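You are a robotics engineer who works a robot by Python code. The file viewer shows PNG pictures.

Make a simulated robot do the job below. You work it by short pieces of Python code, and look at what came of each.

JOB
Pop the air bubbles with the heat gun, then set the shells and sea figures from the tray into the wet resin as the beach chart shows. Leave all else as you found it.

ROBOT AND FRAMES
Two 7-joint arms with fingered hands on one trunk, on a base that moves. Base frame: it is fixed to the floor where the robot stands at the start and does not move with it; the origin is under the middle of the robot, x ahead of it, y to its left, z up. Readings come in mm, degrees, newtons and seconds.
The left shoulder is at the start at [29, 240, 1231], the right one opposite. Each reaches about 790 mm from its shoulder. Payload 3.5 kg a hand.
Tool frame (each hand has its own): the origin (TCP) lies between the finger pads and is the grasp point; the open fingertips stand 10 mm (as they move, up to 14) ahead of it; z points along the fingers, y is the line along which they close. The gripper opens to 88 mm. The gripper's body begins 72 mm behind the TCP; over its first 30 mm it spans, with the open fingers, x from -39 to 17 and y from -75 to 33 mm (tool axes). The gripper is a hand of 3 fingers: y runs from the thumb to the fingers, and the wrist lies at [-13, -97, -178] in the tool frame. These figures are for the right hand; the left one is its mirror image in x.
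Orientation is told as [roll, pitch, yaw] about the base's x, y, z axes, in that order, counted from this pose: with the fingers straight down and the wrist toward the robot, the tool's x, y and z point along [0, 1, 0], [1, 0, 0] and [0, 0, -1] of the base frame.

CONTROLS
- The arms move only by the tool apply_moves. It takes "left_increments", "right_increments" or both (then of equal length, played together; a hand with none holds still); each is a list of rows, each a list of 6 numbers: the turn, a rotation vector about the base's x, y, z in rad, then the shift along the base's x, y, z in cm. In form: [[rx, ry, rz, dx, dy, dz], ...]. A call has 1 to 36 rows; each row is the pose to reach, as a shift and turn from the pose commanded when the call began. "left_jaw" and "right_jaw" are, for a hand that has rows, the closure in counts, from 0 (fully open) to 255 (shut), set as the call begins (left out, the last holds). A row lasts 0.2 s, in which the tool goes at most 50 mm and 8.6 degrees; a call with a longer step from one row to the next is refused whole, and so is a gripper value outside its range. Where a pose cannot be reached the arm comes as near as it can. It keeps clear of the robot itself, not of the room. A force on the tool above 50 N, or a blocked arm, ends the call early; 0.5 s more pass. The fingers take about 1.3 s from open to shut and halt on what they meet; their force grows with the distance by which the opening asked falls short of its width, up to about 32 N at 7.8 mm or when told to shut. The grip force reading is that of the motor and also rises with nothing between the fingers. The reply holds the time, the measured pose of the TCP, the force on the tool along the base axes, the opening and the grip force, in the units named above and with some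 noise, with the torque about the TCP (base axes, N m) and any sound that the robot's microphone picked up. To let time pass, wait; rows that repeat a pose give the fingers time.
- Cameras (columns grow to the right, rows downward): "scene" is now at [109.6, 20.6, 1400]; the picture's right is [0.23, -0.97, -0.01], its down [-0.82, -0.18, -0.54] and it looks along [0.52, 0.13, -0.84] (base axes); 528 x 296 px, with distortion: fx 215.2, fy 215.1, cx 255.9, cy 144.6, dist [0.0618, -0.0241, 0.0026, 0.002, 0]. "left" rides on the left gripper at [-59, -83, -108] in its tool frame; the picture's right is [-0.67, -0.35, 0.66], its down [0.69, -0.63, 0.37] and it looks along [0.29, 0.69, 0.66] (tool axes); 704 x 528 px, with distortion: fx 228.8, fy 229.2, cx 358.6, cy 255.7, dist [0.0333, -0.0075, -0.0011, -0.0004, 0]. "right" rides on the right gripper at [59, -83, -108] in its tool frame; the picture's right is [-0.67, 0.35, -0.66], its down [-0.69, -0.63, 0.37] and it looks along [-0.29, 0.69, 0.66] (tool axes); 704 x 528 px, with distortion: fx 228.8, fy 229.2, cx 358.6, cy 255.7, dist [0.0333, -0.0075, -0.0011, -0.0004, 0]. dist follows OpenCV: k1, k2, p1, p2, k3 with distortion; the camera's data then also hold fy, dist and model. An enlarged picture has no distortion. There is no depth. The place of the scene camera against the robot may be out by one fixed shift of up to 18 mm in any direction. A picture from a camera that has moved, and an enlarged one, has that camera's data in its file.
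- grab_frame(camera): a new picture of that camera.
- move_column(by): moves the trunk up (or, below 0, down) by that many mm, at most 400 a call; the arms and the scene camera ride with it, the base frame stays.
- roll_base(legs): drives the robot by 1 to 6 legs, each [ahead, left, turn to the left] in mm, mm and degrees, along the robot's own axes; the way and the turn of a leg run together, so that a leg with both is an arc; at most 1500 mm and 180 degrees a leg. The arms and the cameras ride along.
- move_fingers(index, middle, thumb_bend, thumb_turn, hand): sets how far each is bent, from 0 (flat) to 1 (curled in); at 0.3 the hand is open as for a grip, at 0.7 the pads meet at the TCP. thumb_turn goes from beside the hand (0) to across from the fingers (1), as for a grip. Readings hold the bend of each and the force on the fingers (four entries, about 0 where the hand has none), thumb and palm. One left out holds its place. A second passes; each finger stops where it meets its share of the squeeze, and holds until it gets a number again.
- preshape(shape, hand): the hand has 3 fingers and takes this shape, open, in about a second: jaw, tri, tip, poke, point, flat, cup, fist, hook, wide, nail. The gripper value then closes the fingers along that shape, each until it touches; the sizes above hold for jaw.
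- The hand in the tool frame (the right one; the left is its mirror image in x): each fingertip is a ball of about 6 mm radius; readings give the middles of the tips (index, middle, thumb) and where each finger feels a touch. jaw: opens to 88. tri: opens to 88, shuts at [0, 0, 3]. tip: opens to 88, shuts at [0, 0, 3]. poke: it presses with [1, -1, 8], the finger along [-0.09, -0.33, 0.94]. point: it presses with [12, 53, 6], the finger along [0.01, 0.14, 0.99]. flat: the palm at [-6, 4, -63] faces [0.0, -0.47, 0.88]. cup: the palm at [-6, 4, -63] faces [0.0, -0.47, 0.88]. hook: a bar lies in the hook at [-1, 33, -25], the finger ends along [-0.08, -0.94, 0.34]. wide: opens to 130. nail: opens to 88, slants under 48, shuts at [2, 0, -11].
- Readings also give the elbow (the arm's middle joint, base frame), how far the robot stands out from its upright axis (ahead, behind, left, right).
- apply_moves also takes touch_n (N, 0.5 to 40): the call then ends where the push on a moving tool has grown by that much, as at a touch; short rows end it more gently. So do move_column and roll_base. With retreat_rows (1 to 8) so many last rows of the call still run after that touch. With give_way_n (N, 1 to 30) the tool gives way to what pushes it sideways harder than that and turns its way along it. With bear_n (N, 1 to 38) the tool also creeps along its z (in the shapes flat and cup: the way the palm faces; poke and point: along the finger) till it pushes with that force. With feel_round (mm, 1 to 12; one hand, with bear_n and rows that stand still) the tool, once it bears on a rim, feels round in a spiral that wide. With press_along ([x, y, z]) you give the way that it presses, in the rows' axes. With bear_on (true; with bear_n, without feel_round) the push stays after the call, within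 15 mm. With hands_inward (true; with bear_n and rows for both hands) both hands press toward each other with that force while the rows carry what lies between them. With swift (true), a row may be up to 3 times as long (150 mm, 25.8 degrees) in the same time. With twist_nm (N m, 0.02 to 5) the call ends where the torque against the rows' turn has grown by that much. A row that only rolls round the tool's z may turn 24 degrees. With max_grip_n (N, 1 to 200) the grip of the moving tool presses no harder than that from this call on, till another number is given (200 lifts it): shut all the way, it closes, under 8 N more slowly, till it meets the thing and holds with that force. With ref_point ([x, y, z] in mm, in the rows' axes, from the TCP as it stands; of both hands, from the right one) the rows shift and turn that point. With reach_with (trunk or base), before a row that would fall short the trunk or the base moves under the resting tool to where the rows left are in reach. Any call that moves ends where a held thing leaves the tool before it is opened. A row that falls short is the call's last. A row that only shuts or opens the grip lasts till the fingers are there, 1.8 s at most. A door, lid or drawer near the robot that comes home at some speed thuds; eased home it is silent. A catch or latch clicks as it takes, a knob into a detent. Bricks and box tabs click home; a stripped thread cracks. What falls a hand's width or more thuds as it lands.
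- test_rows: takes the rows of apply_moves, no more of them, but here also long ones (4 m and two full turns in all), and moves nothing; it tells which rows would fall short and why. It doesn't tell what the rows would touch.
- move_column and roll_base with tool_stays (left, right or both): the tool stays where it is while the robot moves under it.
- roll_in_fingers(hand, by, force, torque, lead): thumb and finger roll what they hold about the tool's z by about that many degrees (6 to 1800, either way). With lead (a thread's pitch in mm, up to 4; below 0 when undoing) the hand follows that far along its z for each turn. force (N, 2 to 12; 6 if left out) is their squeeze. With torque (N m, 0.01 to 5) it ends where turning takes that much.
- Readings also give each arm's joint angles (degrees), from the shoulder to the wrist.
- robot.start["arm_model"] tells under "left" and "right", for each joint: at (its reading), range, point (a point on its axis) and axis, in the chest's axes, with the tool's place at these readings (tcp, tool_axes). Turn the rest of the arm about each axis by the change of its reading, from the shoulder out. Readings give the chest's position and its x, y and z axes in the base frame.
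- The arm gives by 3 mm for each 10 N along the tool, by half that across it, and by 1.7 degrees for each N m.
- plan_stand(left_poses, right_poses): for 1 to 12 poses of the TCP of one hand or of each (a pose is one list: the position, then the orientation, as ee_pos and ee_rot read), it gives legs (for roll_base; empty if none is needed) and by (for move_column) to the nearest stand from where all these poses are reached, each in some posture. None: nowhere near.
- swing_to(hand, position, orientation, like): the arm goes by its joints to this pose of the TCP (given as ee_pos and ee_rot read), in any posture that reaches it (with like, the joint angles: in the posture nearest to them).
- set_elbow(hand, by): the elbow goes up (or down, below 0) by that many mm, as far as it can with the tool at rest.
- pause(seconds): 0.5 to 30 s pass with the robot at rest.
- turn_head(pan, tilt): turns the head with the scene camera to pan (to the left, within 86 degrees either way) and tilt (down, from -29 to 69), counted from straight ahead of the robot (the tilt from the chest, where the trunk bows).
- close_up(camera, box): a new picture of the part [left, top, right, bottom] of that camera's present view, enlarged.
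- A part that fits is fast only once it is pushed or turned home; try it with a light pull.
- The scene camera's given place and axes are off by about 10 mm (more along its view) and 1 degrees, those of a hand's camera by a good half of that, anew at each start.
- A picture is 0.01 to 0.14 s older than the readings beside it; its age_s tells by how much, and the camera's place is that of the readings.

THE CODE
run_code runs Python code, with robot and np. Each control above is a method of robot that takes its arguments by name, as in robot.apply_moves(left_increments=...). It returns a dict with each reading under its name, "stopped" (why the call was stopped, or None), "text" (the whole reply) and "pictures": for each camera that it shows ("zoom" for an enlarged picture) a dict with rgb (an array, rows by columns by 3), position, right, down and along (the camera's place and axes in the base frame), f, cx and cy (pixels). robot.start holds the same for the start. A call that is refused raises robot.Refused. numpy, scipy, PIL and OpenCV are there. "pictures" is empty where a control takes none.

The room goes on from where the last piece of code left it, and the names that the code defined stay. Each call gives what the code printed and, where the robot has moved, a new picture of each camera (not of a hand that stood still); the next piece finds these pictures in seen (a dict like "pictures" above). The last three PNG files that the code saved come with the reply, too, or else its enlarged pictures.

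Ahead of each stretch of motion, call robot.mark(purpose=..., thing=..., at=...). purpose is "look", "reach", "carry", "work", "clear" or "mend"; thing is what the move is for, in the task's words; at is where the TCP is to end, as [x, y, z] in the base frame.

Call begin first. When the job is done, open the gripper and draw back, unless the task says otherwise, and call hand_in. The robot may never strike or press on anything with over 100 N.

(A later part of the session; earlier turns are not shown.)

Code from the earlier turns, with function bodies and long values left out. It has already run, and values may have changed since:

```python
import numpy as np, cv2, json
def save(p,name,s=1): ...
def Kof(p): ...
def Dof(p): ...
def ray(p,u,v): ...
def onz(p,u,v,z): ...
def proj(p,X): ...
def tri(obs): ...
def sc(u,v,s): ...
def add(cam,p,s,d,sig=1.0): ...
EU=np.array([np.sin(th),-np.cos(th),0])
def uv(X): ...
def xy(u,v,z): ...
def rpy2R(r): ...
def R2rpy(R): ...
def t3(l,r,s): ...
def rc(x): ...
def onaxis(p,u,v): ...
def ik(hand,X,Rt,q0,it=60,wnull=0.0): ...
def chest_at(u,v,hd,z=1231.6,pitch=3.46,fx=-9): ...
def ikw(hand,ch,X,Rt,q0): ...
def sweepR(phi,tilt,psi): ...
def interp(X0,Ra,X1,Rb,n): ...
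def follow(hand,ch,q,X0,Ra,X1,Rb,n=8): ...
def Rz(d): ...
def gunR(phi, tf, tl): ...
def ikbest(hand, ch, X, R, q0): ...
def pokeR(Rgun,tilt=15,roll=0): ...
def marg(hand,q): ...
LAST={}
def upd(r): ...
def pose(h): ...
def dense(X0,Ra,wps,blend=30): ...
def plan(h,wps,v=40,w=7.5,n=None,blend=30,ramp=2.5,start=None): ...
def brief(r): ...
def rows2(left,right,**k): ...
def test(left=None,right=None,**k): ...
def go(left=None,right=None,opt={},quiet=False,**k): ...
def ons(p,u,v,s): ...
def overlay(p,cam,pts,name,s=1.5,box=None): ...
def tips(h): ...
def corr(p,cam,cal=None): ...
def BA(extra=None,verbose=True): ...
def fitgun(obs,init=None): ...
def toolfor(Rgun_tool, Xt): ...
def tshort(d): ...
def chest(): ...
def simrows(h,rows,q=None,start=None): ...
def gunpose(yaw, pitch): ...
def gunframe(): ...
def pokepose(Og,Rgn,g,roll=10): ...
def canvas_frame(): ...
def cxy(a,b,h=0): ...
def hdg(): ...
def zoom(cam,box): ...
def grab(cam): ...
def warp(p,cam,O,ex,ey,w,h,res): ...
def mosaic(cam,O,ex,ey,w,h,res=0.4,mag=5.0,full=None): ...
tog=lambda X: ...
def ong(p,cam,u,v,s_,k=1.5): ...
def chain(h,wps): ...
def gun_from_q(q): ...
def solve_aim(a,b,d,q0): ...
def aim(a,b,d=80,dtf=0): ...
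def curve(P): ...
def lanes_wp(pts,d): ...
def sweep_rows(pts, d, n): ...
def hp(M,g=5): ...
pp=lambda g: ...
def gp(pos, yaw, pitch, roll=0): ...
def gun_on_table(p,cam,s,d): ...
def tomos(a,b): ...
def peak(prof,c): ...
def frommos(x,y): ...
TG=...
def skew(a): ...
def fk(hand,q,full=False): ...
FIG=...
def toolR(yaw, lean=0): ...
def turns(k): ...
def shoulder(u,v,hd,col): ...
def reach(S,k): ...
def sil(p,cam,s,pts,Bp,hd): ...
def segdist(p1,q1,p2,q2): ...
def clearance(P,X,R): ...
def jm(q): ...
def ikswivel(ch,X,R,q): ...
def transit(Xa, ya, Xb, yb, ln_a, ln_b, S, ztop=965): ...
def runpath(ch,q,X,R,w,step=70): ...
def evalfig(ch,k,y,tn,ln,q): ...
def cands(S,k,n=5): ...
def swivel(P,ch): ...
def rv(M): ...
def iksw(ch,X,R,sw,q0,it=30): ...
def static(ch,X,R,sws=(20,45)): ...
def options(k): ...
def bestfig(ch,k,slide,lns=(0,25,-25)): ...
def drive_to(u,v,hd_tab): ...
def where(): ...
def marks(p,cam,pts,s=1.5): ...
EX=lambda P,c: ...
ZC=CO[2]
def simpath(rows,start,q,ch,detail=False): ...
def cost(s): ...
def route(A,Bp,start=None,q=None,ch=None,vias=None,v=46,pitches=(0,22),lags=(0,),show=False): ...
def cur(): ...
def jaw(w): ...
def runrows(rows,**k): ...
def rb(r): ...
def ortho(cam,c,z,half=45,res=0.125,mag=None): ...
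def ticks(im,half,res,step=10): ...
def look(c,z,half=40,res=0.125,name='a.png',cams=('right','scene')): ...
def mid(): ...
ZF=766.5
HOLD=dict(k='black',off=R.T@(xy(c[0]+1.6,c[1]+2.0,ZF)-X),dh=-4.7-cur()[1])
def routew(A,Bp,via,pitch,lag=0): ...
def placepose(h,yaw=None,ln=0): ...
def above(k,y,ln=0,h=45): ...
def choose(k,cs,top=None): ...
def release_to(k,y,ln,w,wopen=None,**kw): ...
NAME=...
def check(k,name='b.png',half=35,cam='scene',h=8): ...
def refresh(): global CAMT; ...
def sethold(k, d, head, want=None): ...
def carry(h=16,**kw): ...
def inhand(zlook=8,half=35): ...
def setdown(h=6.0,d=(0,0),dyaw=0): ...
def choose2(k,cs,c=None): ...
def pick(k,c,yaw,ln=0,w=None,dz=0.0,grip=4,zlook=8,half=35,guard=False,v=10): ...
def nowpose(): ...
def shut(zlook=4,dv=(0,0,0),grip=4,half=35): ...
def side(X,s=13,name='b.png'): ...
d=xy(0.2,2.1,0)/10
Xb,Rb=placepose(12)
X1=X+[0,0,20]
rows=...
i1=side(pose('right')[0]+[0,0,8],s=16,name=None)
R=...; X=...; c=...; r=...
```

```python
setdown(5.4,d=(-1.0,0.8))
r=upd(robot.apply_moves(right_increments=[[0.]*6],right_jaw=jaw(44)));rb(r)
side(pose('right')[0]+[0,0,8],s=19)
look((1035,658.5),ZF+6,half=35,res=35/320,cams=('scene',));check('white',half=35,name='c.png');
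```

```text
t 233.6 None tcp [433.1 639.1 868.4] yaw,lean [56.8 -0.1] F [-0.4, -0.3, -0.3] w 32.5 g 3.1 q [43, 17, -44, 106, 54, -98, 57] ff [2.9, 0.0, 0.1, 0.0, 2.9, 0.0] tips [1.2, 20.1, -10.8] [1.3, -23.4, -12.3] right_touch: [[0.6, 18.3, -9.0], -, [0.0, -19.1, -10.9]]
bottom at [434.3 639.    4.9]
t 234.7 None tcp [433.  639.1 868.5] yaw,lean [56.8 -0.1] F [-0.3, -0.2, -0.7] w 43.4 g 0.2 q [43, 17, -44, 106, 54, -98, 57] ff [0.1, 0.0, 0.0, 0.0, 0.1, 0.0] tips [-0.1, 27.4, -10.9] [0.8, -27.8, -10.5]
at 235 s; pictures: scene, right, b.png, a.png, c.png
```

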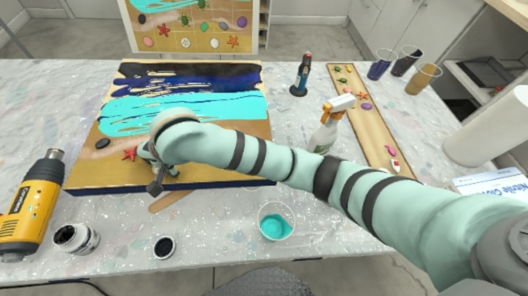

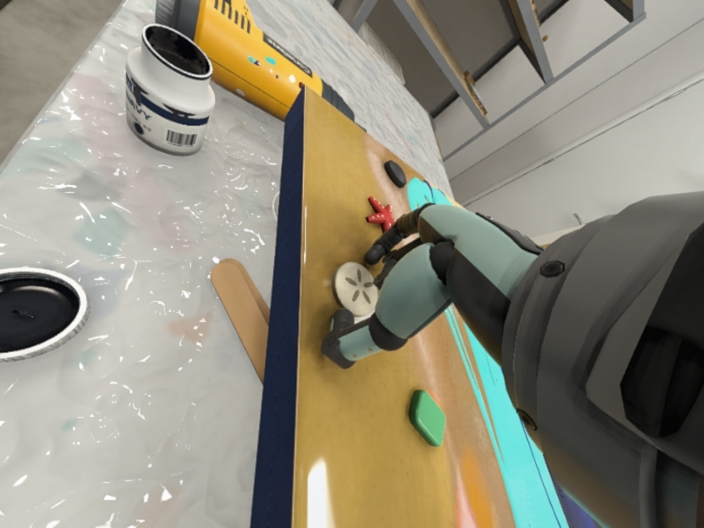

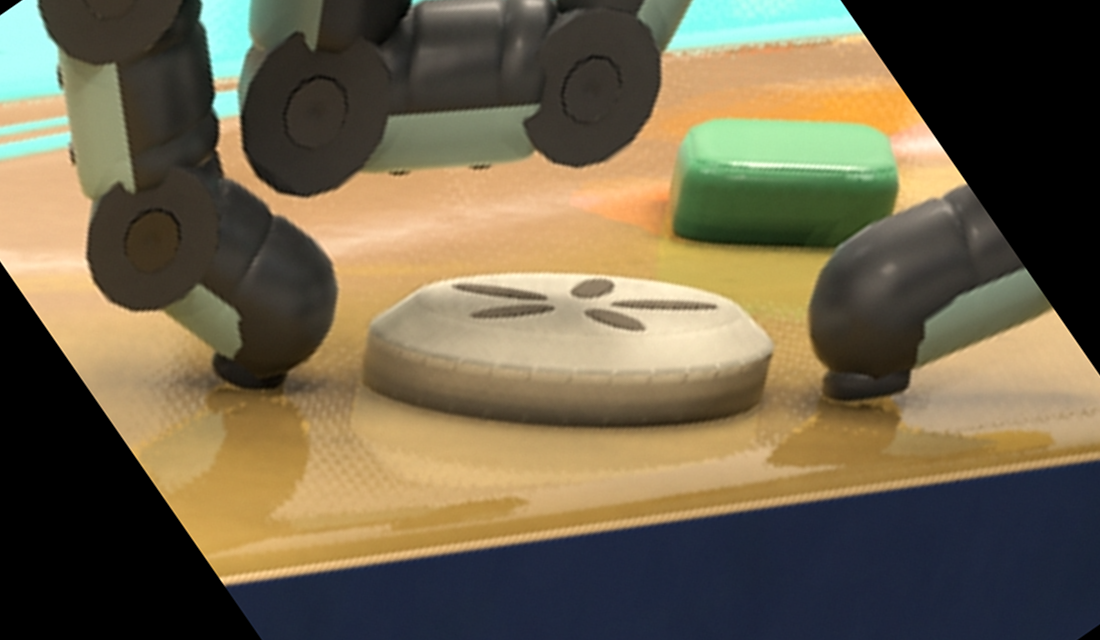

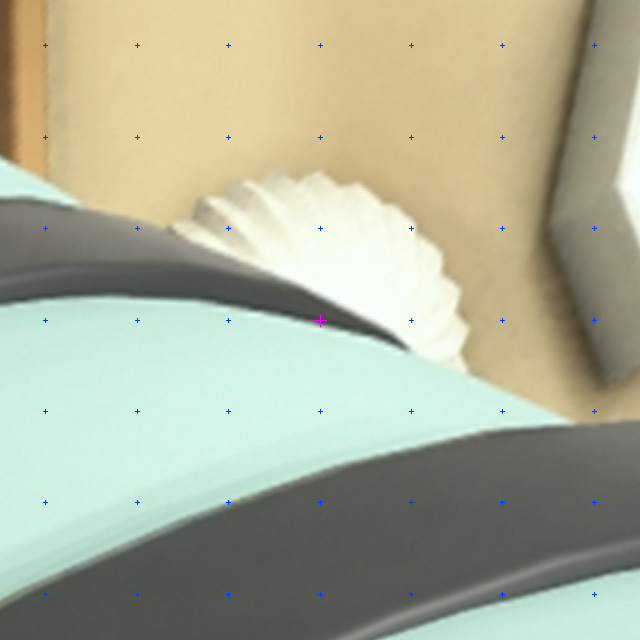

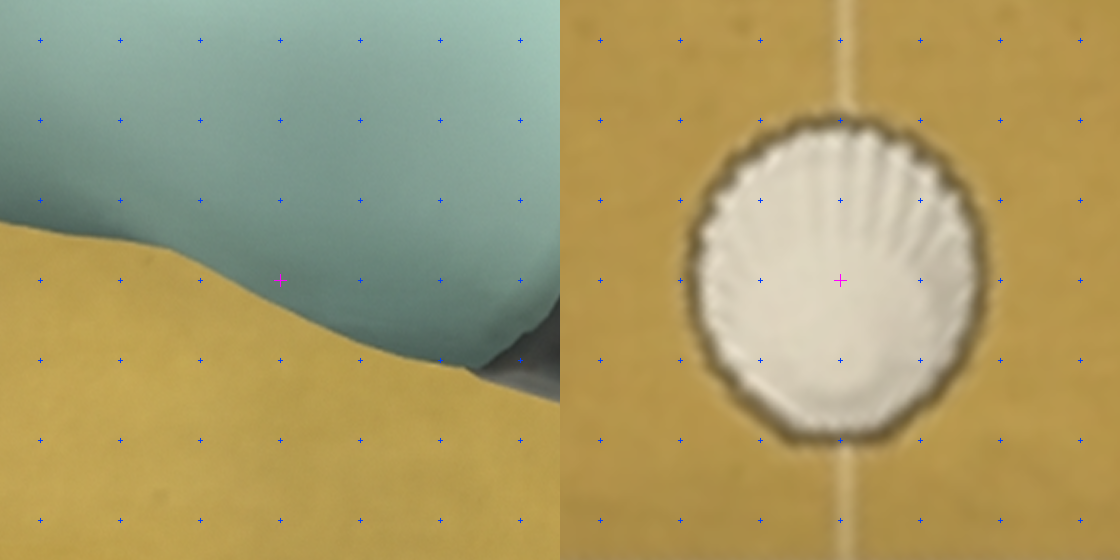

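```python
choose('white',[(175,-87,0),(150,-87,0),(135,-87,0),(120,-87,0),(85,-87,0),(60,-87,0)])
choose('boat',[(-102,102,0),(-102,102,-15),(-102,102,-25),(78,102,0)])
```

```text
(175, 88, 0) 420 in {'err': 56.2, 'cl': (37, 'upper', 'cup'), 'jm': (3, 5), 'dq': 21, 'sw': 99, 'j6': 100, 'n': 22} at 0 42 ('palm', 'top') 
      out {'err': 52.3, 'cl': (50, 'fing', 'sprayhead'), 'jm': (3, 5), 'dq': 11, 'sw': 53, 'j6': 88, 'n': 21}
(150, 63, 0) 255 in {'err': 26.1, 'cl': (37, 'upper', 'cup'), 'jm': (3, 5), 'dq': 12, 'sw': 66, 'j6': 100, 'n': 23} at 0 42 ('palm', 'top') 
      out {'err': 15.6, 'cl': (13, 'upper', 'cup'), 'jm': (-2, 4), 'dq': 26, 'sw': 35, 'j6': 105, 'n': 21}
(135, 48, 0) 78 in {'err': 0.4, 'cl': (37, 'upper', 'cup'), 'jm': (3, 5), 'dq': 14, 'sw': 71, 'j6': 98, 'n': 23} at 0 42 ('palm', 'top') 
      out {'err': 0.3, 'cl': (57, 'cam', 'towel'), 'jm': (4, 5), 'dq': 16, 'sw': 57, 'j6': 81, 'n': 21}
(120, 33, 0) 46 in {'err': 0.2, 'cl': (37, 'upper', 'cup'), 'jm': (10, 5), 'dq': 11, 'sw': 61, 'j6': 98, 'n': 23} at 0 42 ('palm', 'top') 
      out {'err': 0.1, 'cl': (42, 'upper', 'cup'), 'jm': (9, 5), 'dq': 16, 'sw': 54, 'j6': 92, 'n': 21}
(85, -2, 0) 50 in {'err': 0.3, 'cl': (37, 'upper', 'cup'), 'jm': (22, 5), 'dq': 8, 'sw': 40, 'j6': 100, 'n': 22} at 0 36 ('cam', 'box') 
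      out {'err': 0.2, 'cl': (46, 'cam', 'box'), 'jm': (7, 7), 'dq': 18, 'sw': 65, 'j6': 104, 'n': 21}
(60, -27, 0) 132 in {'err': 0.3, 'cl': (37, 'upper', 'cup'), 'jm': (23, 4), 'dq': 8, 'sw': 33, 'j6': 100, 'n': 22} at 0 42 ('palm', 'top') 
      out {'err': 0.1, 'cl': (-6, 'upper', 'cupT'), 'jm': (3, 6), 'dq': 19, 'sw': -5, 'j6': 108, 'n': 21}
(-102, 0, 0) 150 in {'err': 0.2, 'cl': (31, 'upper', 'cup'), 'jm': (9, 6), 'dq': 7, 'sw': 35, 'j6': 100, 'n': 23} at 0 42 ('palm', 'top') 
      out {'err': 1.6, 'cl': (37, 'fore', 'sprayhead'), 'jm': (-1, 4), 'dq': 18, 'sw': -122, 'j6': 69, 'n': 22}
(-102, 0, -15) 41 in {'err': 0.3, 'cl': (34, 'upper', 'cup'), 'jm': (17, 7), 'dq': 8, 'sw': 43, 'j6': 100, 'n': 23} at 0 38 ('palm', 'top') 
      out {'err': 0.1, 'cl': (45, 'fore', 'sprayhead'), 'jm': (15, 6), 'dq': 11, 'sw': 52, 'j6': 73, 'n': 23}
(-102, 0, -25) 40 in {'err': 0.3, 'cl': (33, 'upper', 'cup'), 'jm': (18, 4), 'dq': 9, 'sw': 41, 'j6': 100, 'n': 23} at 0 33 ('palm', 'top') 
      out {'err': 0.1, 'cl': (43, 'fore', 'sprayhead'), 'jm': (21, 7), 'dq': 10, 'sw': 46, 'j6': 67, 'n': 23}
(78, 180, 0) 531 in {'err': 0.3, 'cl': (37, 'upper', 'cup'), 'jm': (24, 4), 'dq': 8, 'sw': 36, 'j6': 100, 'n': 22} at 0 25 ('cam', 'box') 
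      out {'err': 122.0, 'cl': (35, 'fore', 'towel'), 'jm': (-7, 4), 'dq': 78, 'sw': -34, 'j6': 118, 'n': 23}
at 235 s; pictures: none, as the robot has not moved
```

```python
def goto_fig(k,y,ln,w,h=45,**kw):
    b=route(cur(),above(k,y,ln,h),pitches=(0,12),lags=(-.6,0,.6),**kw);print(round(b[0]),{x:v for x,v in b[2].items() if x!='q'},b[3:])
    assert b[2]['cl'][0]>12 and b[2]['err']<2
    robot.mark(purpose='reach',thing=NAME[k],at=[float(x) for x in xy(FIG[k][0],FIG[k][1],ZF+10.5)])
    r=runrows(b[1],**(dict(right_jaw=jaw(w)) if w else {}));rb(r);return r
r=goto_fig('boat',-102,-15,None)
r=upd(robot.preshape(shape='tip',hand='right'));rb(r)
look(FIG['boat'][:2],ZF+8,half=40);check('dollar',half=40,h=7);check('boat',half=40,name='c.png');
```

```text
21 {'err': np.float64(0.2), 'cl': (37, 'upper', 'cup'), 'jm': (18, 7), 'dq': 8, 'sw': 43, 'j6': 100, 'n': 26} ((850, 820, 1035, 940), 0, 0.6)
t 240.4 None tcp [1077.5  682.9  811.7] yaw,lean [-102.3  -14.6] F [-0.2, -0.5, 0.0] w 43.1 g 0.0 q [-7, 29, 25, 111, 41, -131, 151] ff [0.0, 0.1, 0.0, 0.1, 0.0, 0.1] tips [-0.1, 27.4, -10.9] [0.8, -27.8, -10.5]
t 241.3 None tcp [1077.5  682.8  812. ] yaw,lean [-102.2  -14.7] F [0.1, 0.1, 0.1] w 80.8 g 0.2 q [-7, 29, 25, 111, 41, -131, 151] ff [0.0, 0.1, 0.0, 0.1, 0.0, 0.1] tips [0.1, 48.0, 2.2] [1.1, -48.9, 2.0]
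at 244 s; pictures: scene, right, a.png, b.png, c.png
```

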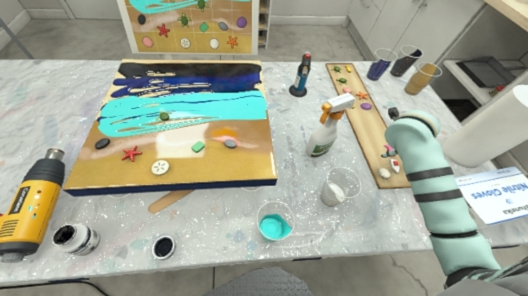

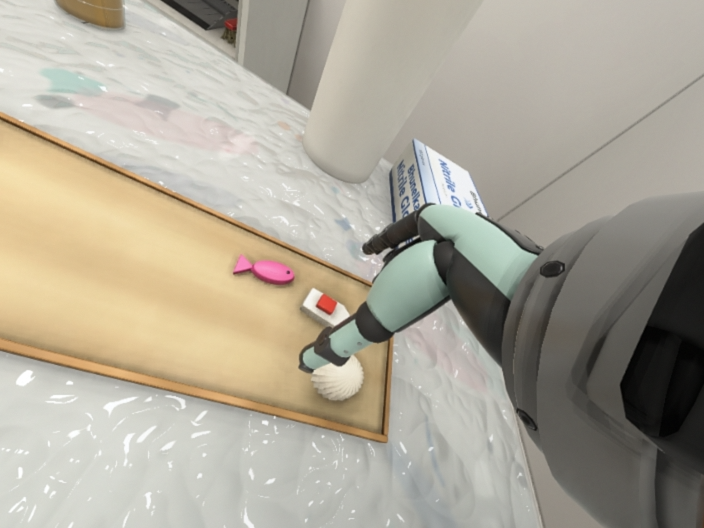

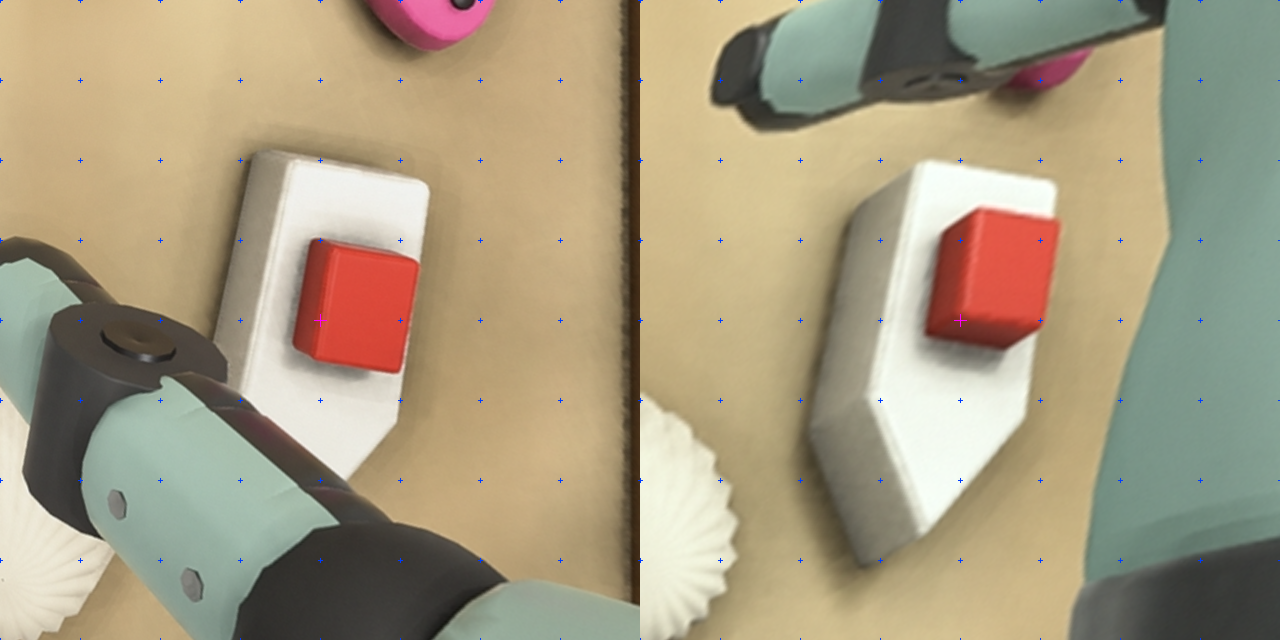

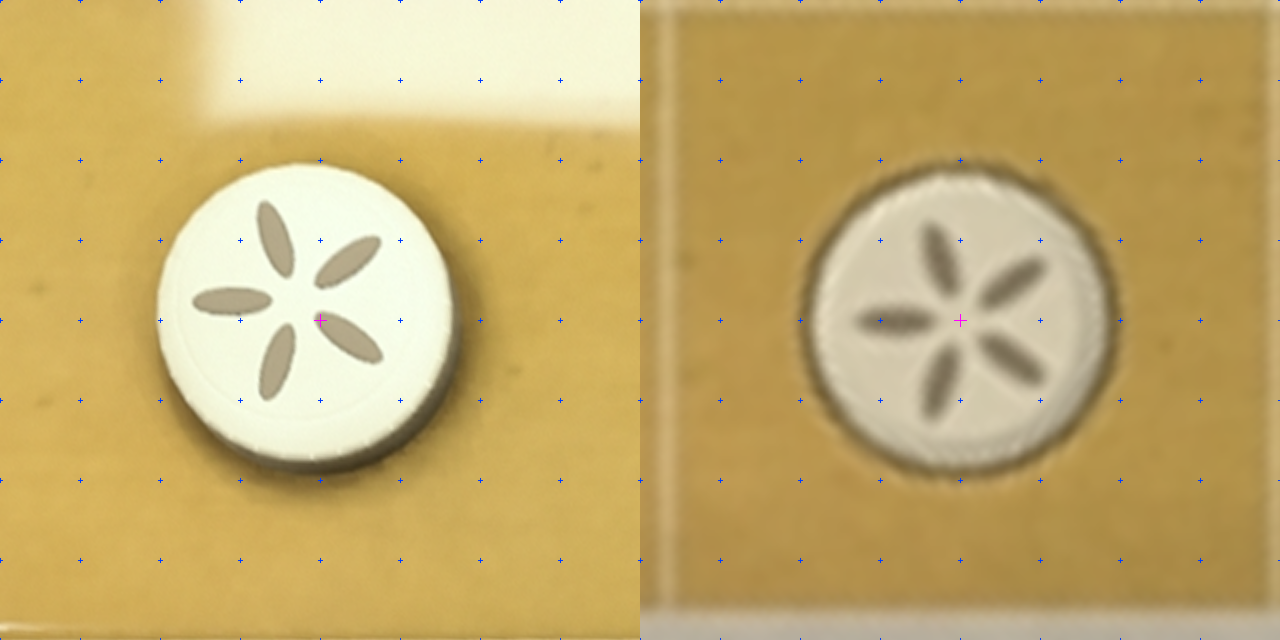

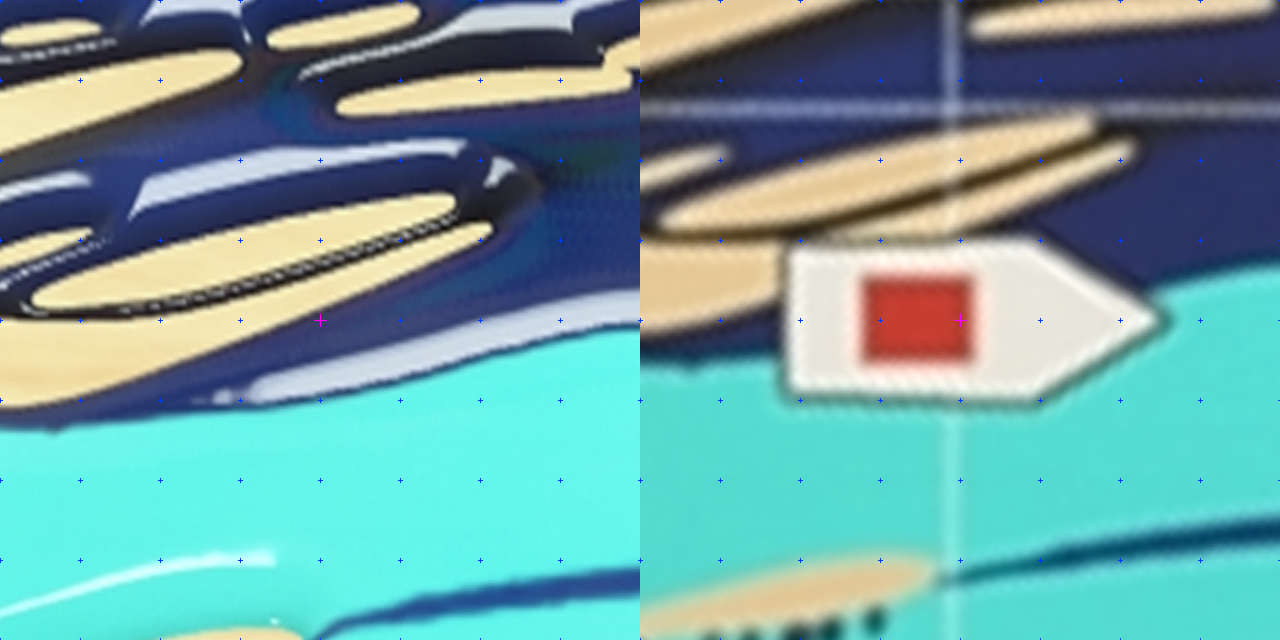

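```python
def pick(k,c,yaw,ln=0,w=None,dz=0.0,grip=4,zlook=8,half=35,guard=False,v=10,pre=0):
    R=toolR(yaw,ln);mid_=np.array([0,-0.5,3.0]);zc=ZF+7.2+dz
    Xk=xy(c[0],c[1],zc)-R@mid_
    robot.mark(purpose='reach',thing=NAME[k],at=[float(x) for x in Xk])
    opt=dict(right_jaw=jaw(w)) if w else {}
    if guard: opt['touch_n']=3
    up=min(16,(pose('right')[0][2]-Xk[2])*.55)
    r=go(right=[(Xk+[0,0,up],R),(Xk,R)],v=(5 if guard else v),w=6,blend=10,ramp=(0 if guard else 3),opt=opt,quiet=True);rb(r)
    X,_=pose('right');ff=r['right_finger forces']
    if (X[2]>Xk[2]+1.8 and max(ff)>0.6) or max(ff)>5 or X[2]>Xk[2]+4: print('TOUCHED');look(c,ZF+zlook,half=half,res=half/320);return r
    dv=(Xk-X)/10*.5;dv[2]=min(dv[2],0)
    r=upd(robot.apply_moves(right_increments=[[0,0,0,*map(float,dv)]]*2,right_jaw=255,max_grip_n=grip));rb(r)
    for i in range(3):
        if min(r['right_finger forces'][0],r['right_finger forces'][4])>1.2: break
        r=upd(robot.pause(seconds=0.5));rb(r)
    X,R=pose('right');look(uv(X+R@np.array([0,-0.3,3.0]))[:2],ZF+zlook,half=half,res=half/320)
    return r
r=pick('boat',(1078.2,682.8),-99.6,ln=-15,w=31,dz=0.5,zlook=10,v=7,grip=3.5)
```

```text
t 245.9 None tcp [1079.7  681.8  777.6] yaw,lean [-99.6 -15.3] F [-0.2, -0.1, 0.2] w 31.7 g 0.0 q [-10, 31, 21, 107, 36, -119, 148] ff [0.1, 0.0, 0.0, 0.0, 0.0, 0.1] tips [-0.2, 21.0, 3.2] [-0.2, -22.7, 2.8]
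t 247.5 None tcp [1079.   680.5  776.8] yaw,lean [-99.6 -15.3] F [-0.7, 0.3, 0.4] w 13.0 g 3.9 q [-10, 31, 21, 107, 36, -119, 148] ff [3.7, 0.1, 0.1, 0.0, 3.7, 0.1] tips [1.2, 12.8, 3.4] [-0.4, -15.3, 3.0] right_touch: [[-1.2, 8.8, 4.0], -, [0.2, -10.1, 3.4]]
at 248 s; pictures: scene, right, a.png
```

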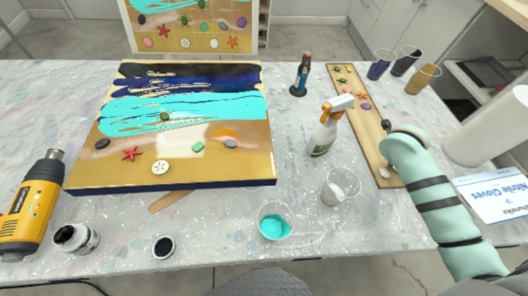

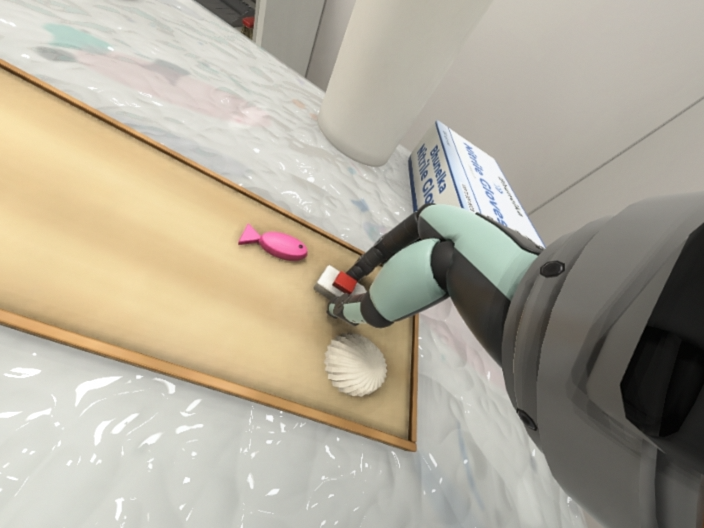

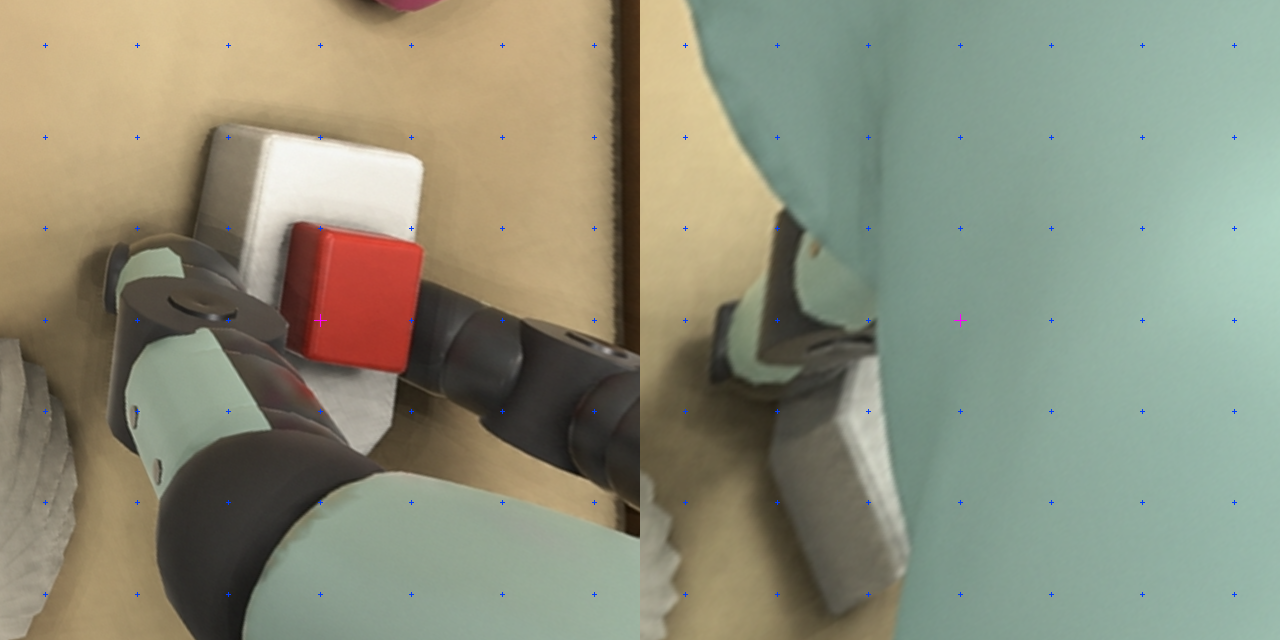

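```python
sethold('boat',(-0.9,-2.0),-99.5,want=0)
r=carry()
inhand(10)
```

```text
{'k': 'boat', 'off': array([-4. , -0.9,  9.6]), 'yaw': np.float64(0.30000000000001137), 'ln': np.float64(-15.299999999999999)}
16 {'err': np.float64(0.1), 'cl': (46, 'fore', 'sprayhead'), 'jm': (24, 7), 'dq': 11, 'sw': 49, 'j6': 74, 'n': 23} ((850, 880, 1015, 930), 0, -0.6)
t 253.3 None tcp [394.4 881.2 893.7] yaw,lean [  0.3 -15.2] F [0.2, 0.3, -1.0] w 15.8 g 3.2 q [72, 9, -39, 46, 41, -75, 89] ff [3.4, 0.0, 0.0, 0.0, 3.5, 0.0] tips [1.2, 12.8, 3.4] [-0.5, -15.4, 2.0] right_touch: [[-0.2, 10.1, 2.7], -, [0.2, -10.0, 1.7]]
predicted [395.8 880.3 883.4] target [396.3 879.4 870. ]
at 253 s; pictures: scene, right, a.png, b.png
```

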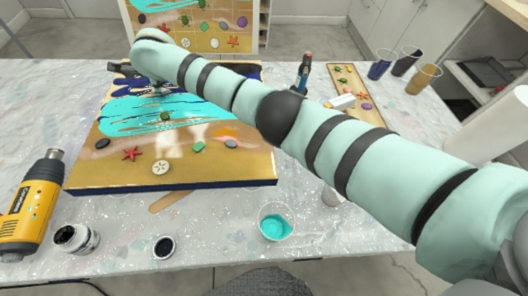

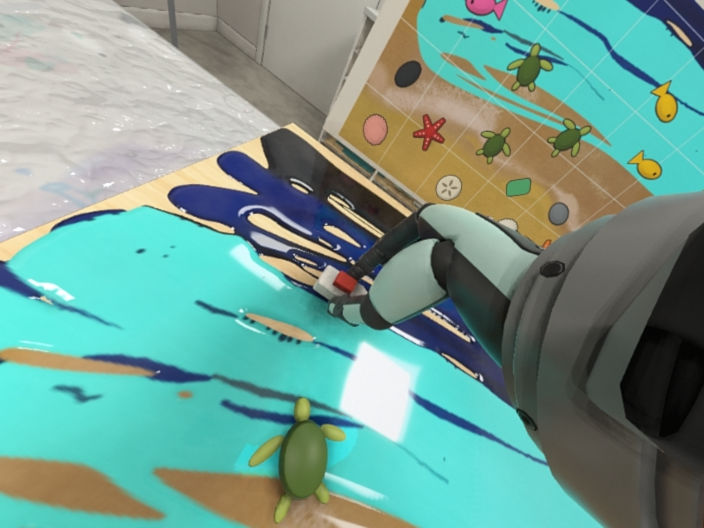

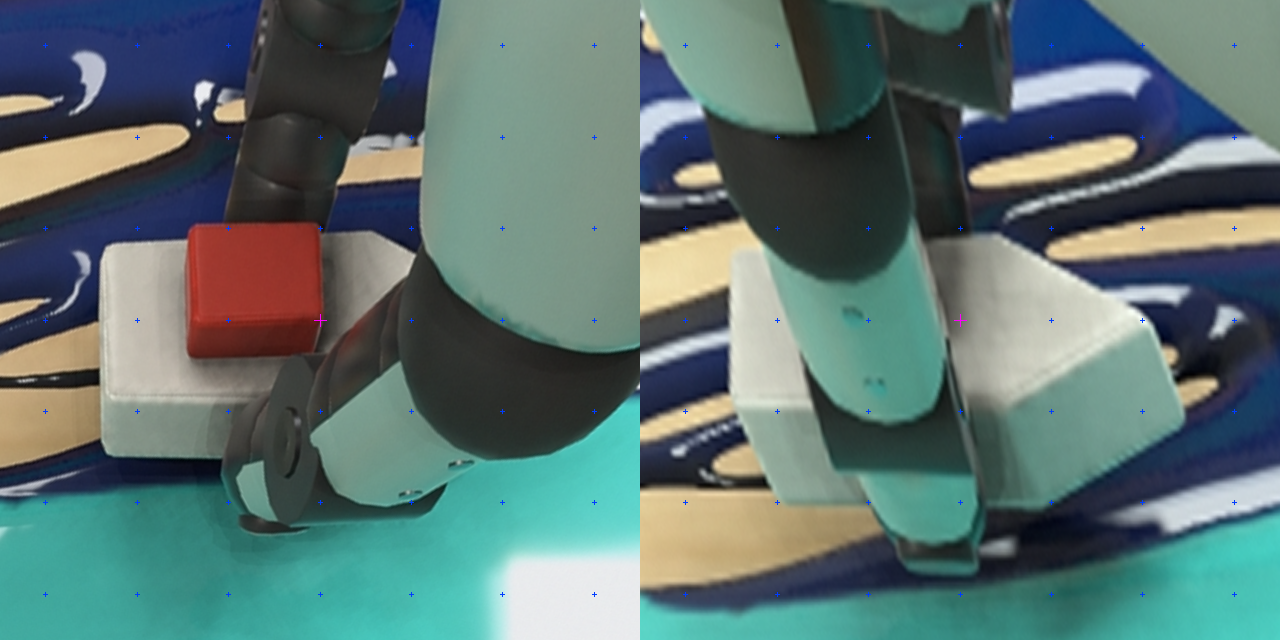

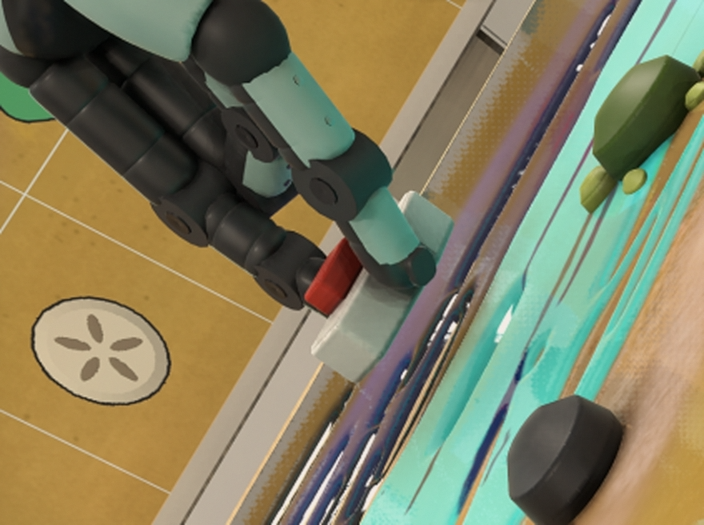

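```python
setdown(5.2,d=(2.0,0))
r=release_to('white',128,0,46,wopen=31)
look(FIG['white'][:2],ZF+5,half=35,res=35/320);check('boat',half=40,h=9);
U=proj(corr(grab('right'),'right'),xy(1035,658.5,ZF+4))[0];save(zoom('right',[U[0]-53,U[1]-40,U[0]+53,U[1]+40]),'c.png',1)
```

```text
t 254.2 None tcp [397.1 880.  887.2] yaw,lean [  0.2 -15.2] F [0.0, 0.1, 0.1] w 15.8 g 3.4 q [70, 9, -39, 47, 40, -75, 90] ff [3.5, 0.0, 0.0, 0.0, 3.3, 0.1] tips [1.2, 12.8, 3.4] [-0.5, -15.4, 2.0] right_touch: [[-0.3, 9.9, 3.5], -, [-0.4, -10.0, 1.9]]
bottom at [398.4 879.2   6.9]
t 255.7 None tcp [397.  880.  887.3] yaw,lean [  0.2 -15.2] F [-0.2, 0.1, 0.2] w 29.7 g 0.1 q [70, 9, -39, 47, 40, -75, 90] ff [0.0, 0.1, 0.0, 0.0, 0.0, 0.0] tips [-0.2, 21.9, 4.4] [-0.5, -21.9, 3.1]
21 {'err': np.float64(0.2), 'cl': (46, 'fore', 'sprayhead'), 'jm': (10, 5), 'dq': 13, 'sw': 58, 'j6': 77, 'n': 23} ((850, 880, 1015, 930), 0, 0.6)
t 261.2 None tcp [1035.4  658.1  812.3] yaw,lean [127.9  -0.3] F [0.0, -0.4, 0.7] w 45.2 g 0.2 q [-2, 59, 15, 74, 143, -141, -70] ff [0.0, 0.1, 0.1, 0.0, 0.0, 0.0] tips [-0.1, 29.0, 4.0] [0.2, -29.8, 3.2]
at 261 s; pictures: scene, right, a.png, b.png, c.png
```

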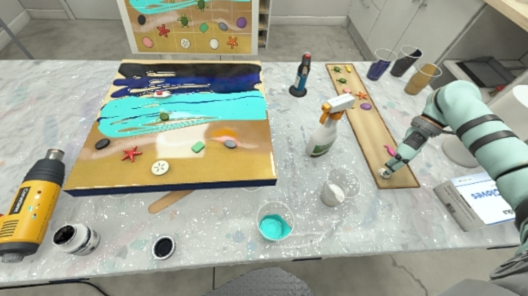

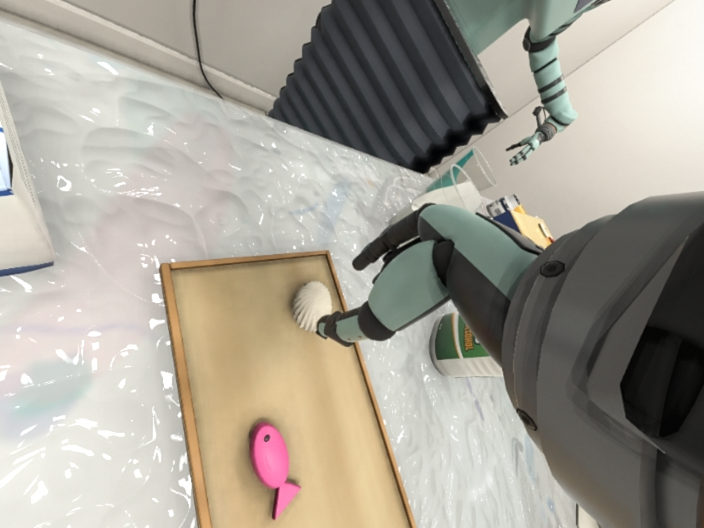

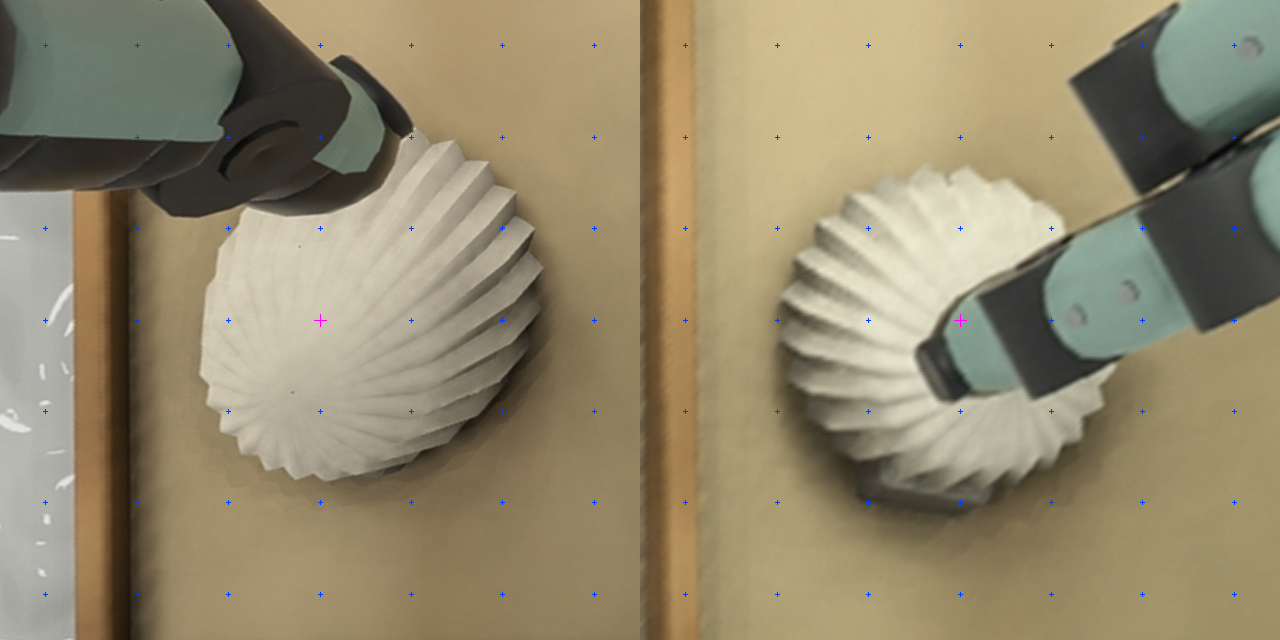

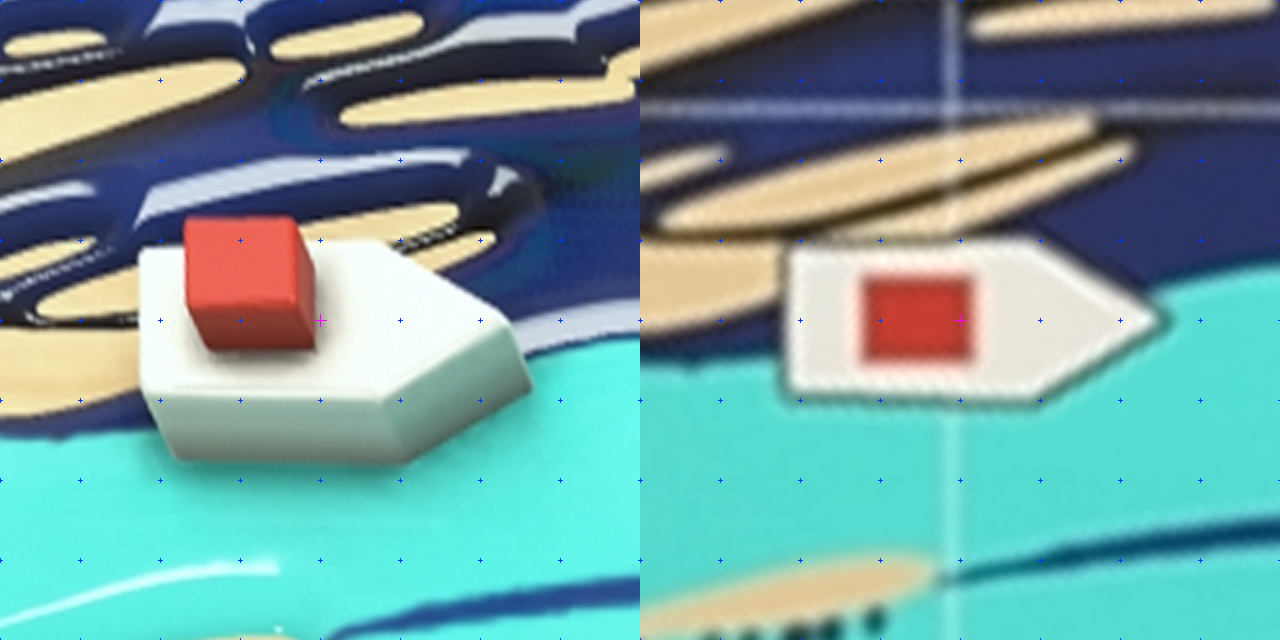

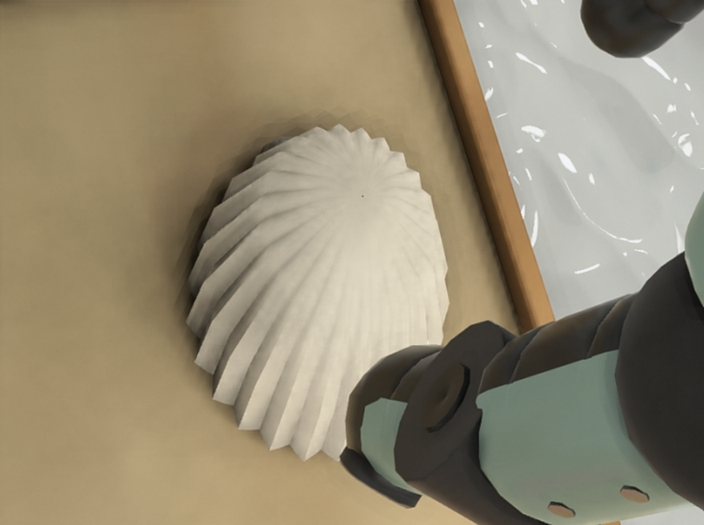

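```python
ims=[]
for cam,X,s in(('right',xy(1046,660,ZF+4),22),('scene',xy(1036,656,ZF+4),7),('scene',xy(1084,929,ZF+4),6),('scene',xy(1040,1015,ZF+4),6)):
    U=proj(corr(grab(cam),cam),X)[0]
    im=zoom(cam,[U[0]-s*1.33,U[1]-s,U[0]+s*1.33,U[1]+s])['rgb']
    im=cv2.resize(im,(800,600),interpolation=cv2.INTER_CUBIC).astype(float);im=np.clip(im+1.2*(im-cv2.GaussianBlur(im,(0,0),12)),0,255).astype(np.uint8)
    ims.append(im)
save(np.vstack([np.hstack(ims[:2]),np.hstack(ims[2:])]),'b.png')
```

```text
at 261 s; pictures: b.png
```

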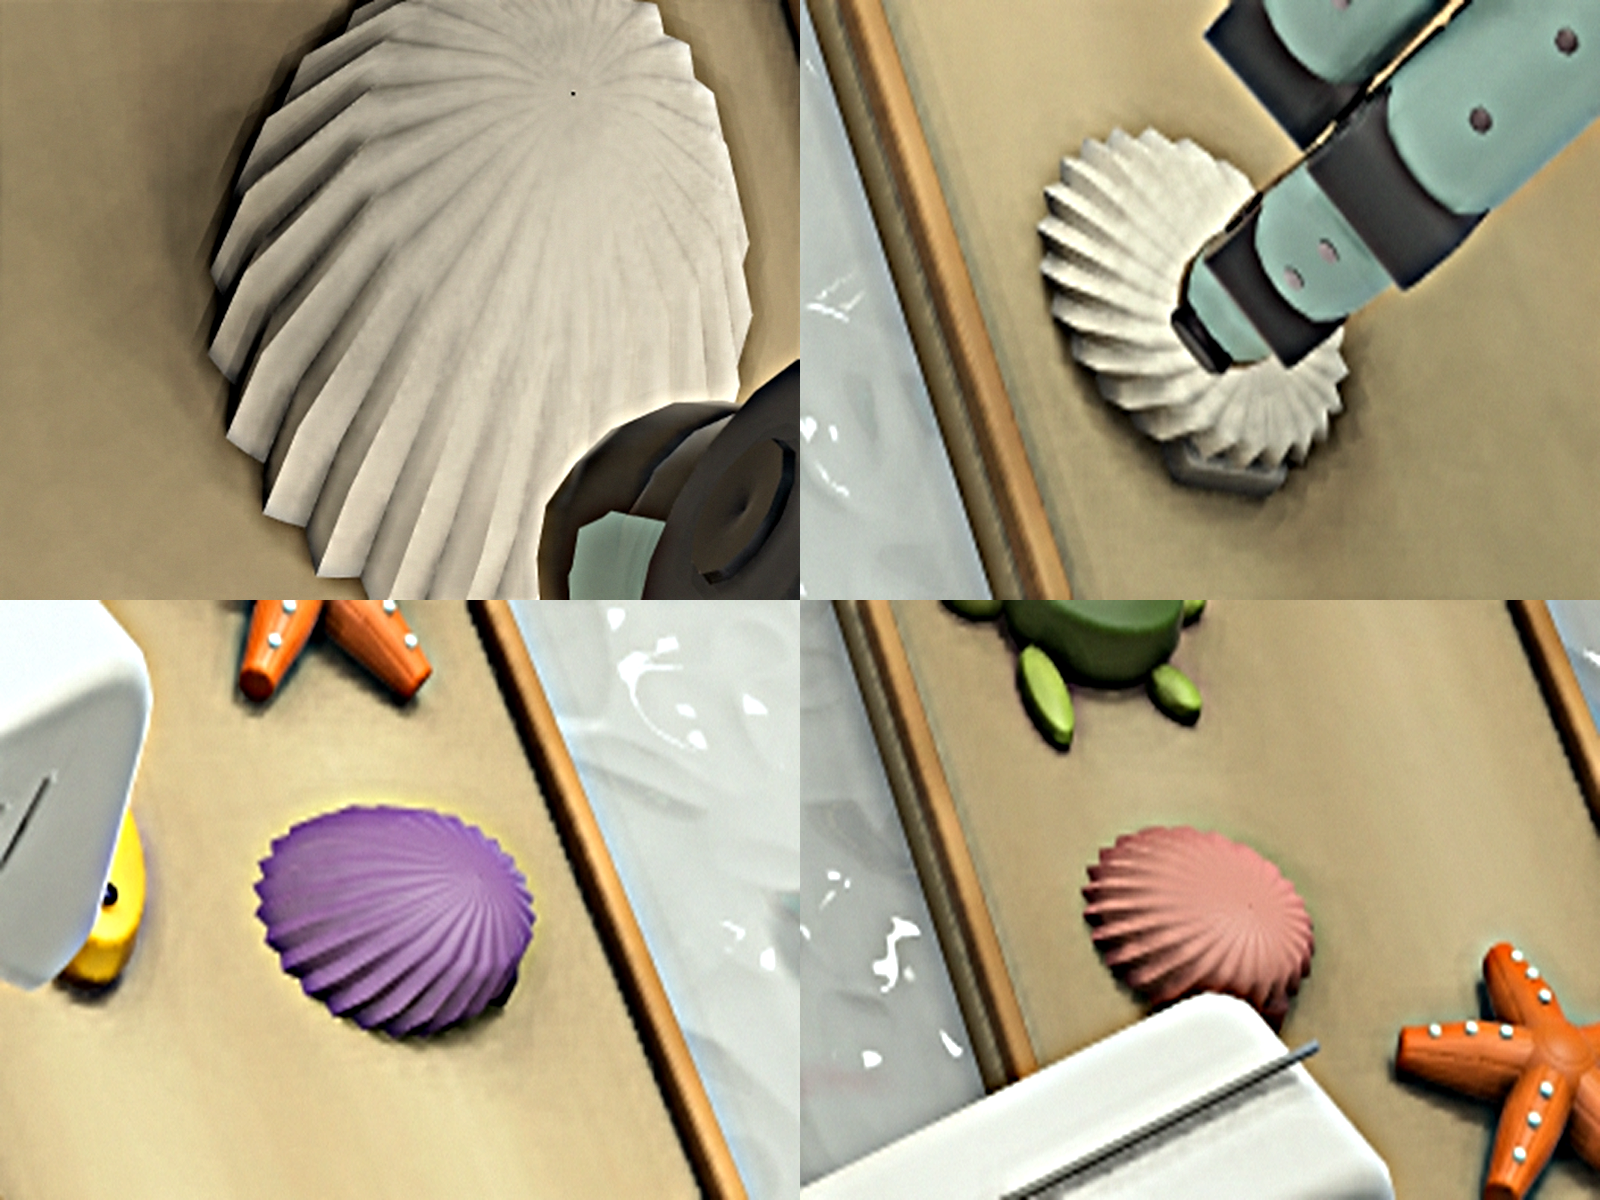

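```python
FIG['white']=(1038.2,658.5,81)
robot.mark(purpose='reach',thing='white shell',at=[float(x) for x in xy(1038.2,658.5,ZF-4)])
r=upd(robot.preshape(shape='nail',hand='right'))
Xn=pose('right')[0];Xh=xy(1038.2,658.5,ZF+22)
wps=[(Xn+(Xh-Xn)*f,toolR(128+(-9-128)*f,0)) for f in(.33,.66,1)]
rows=plan('right',wps,v=20,w=8.4,blend=1);s=simpath(rows,pose('right'),np.array(LAST['right_joint angles']),chest());print(s)
r=runrows(rows,right_jaw=jaw(48));rb(r)
look(FIG['white'][:2],ZF+2,half=35,res=35/320)
ims=[]
for cam,X,s in(('right',xy(1084,929,ZF+4),16),('right',xy(1040,1015,ZF+4),16)):
    U=proj(corr(grab(cam),cam),X)[0];p=zoom(cam,[U[0]-s*1.33,U[1]-s,U[0]+s*1.33,U[1]+s])
    q=corr(p,cam);a0=proj(q,X)[0];a1=proj(q,X+[0,0,-10])[0];dd=a1-a0;a=np.degrees(np.arctan2(dd[0],dd[1]));print('px per mm up',np.linalg.norm(dd)/10*1.4,'across',np.linalg.norm(proj(q,X+EU*10)[0]-a0)/10*1.4)
    im=p['rgb'];M=cv2.getRotationMatrix2D((float(a0[0]),float(a0[1])),-a,1.4);M[:,2]+=[400-a0[0],300-a0[1]]
    ims.append(cv2.warpAffine(im,M,(800,600),flags=cv2.INTER_CUBIC))
save(np.hstack(ims),'b.png')
```

```text
{'q': array([-16.2,  16.1,  42.2, 115. ,  55.2, -83.4,  19.5]), 'err': np.float64(0.1), 'cl': (45, 'cam', 'cup'), 'jm': (22, 5), 'dq': 8, 'sw': 34, 'j6': 82, 'n': 19}
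t 266.6 None tcp [1037.2  658.   787.1] yaw,lean [-8.7  0.1] F [0.2, -0.1, 0.1] w 48.7 g 0.1 q [-17, 17, 42, 115, 56, -83, 20] ff [0.1, 0.1, 0.1, 0.1, 0.0, 0.0] tips [-0.8, 29.9, -11.2] [0.8, -30.2, -11.2]
px per mm up 13.622463548601084 across 13.08286261662294
px per mm up 13.000524491299089 across 12.658743984961488
at 267 s; pictures: scene, right, a.png, b.png
```

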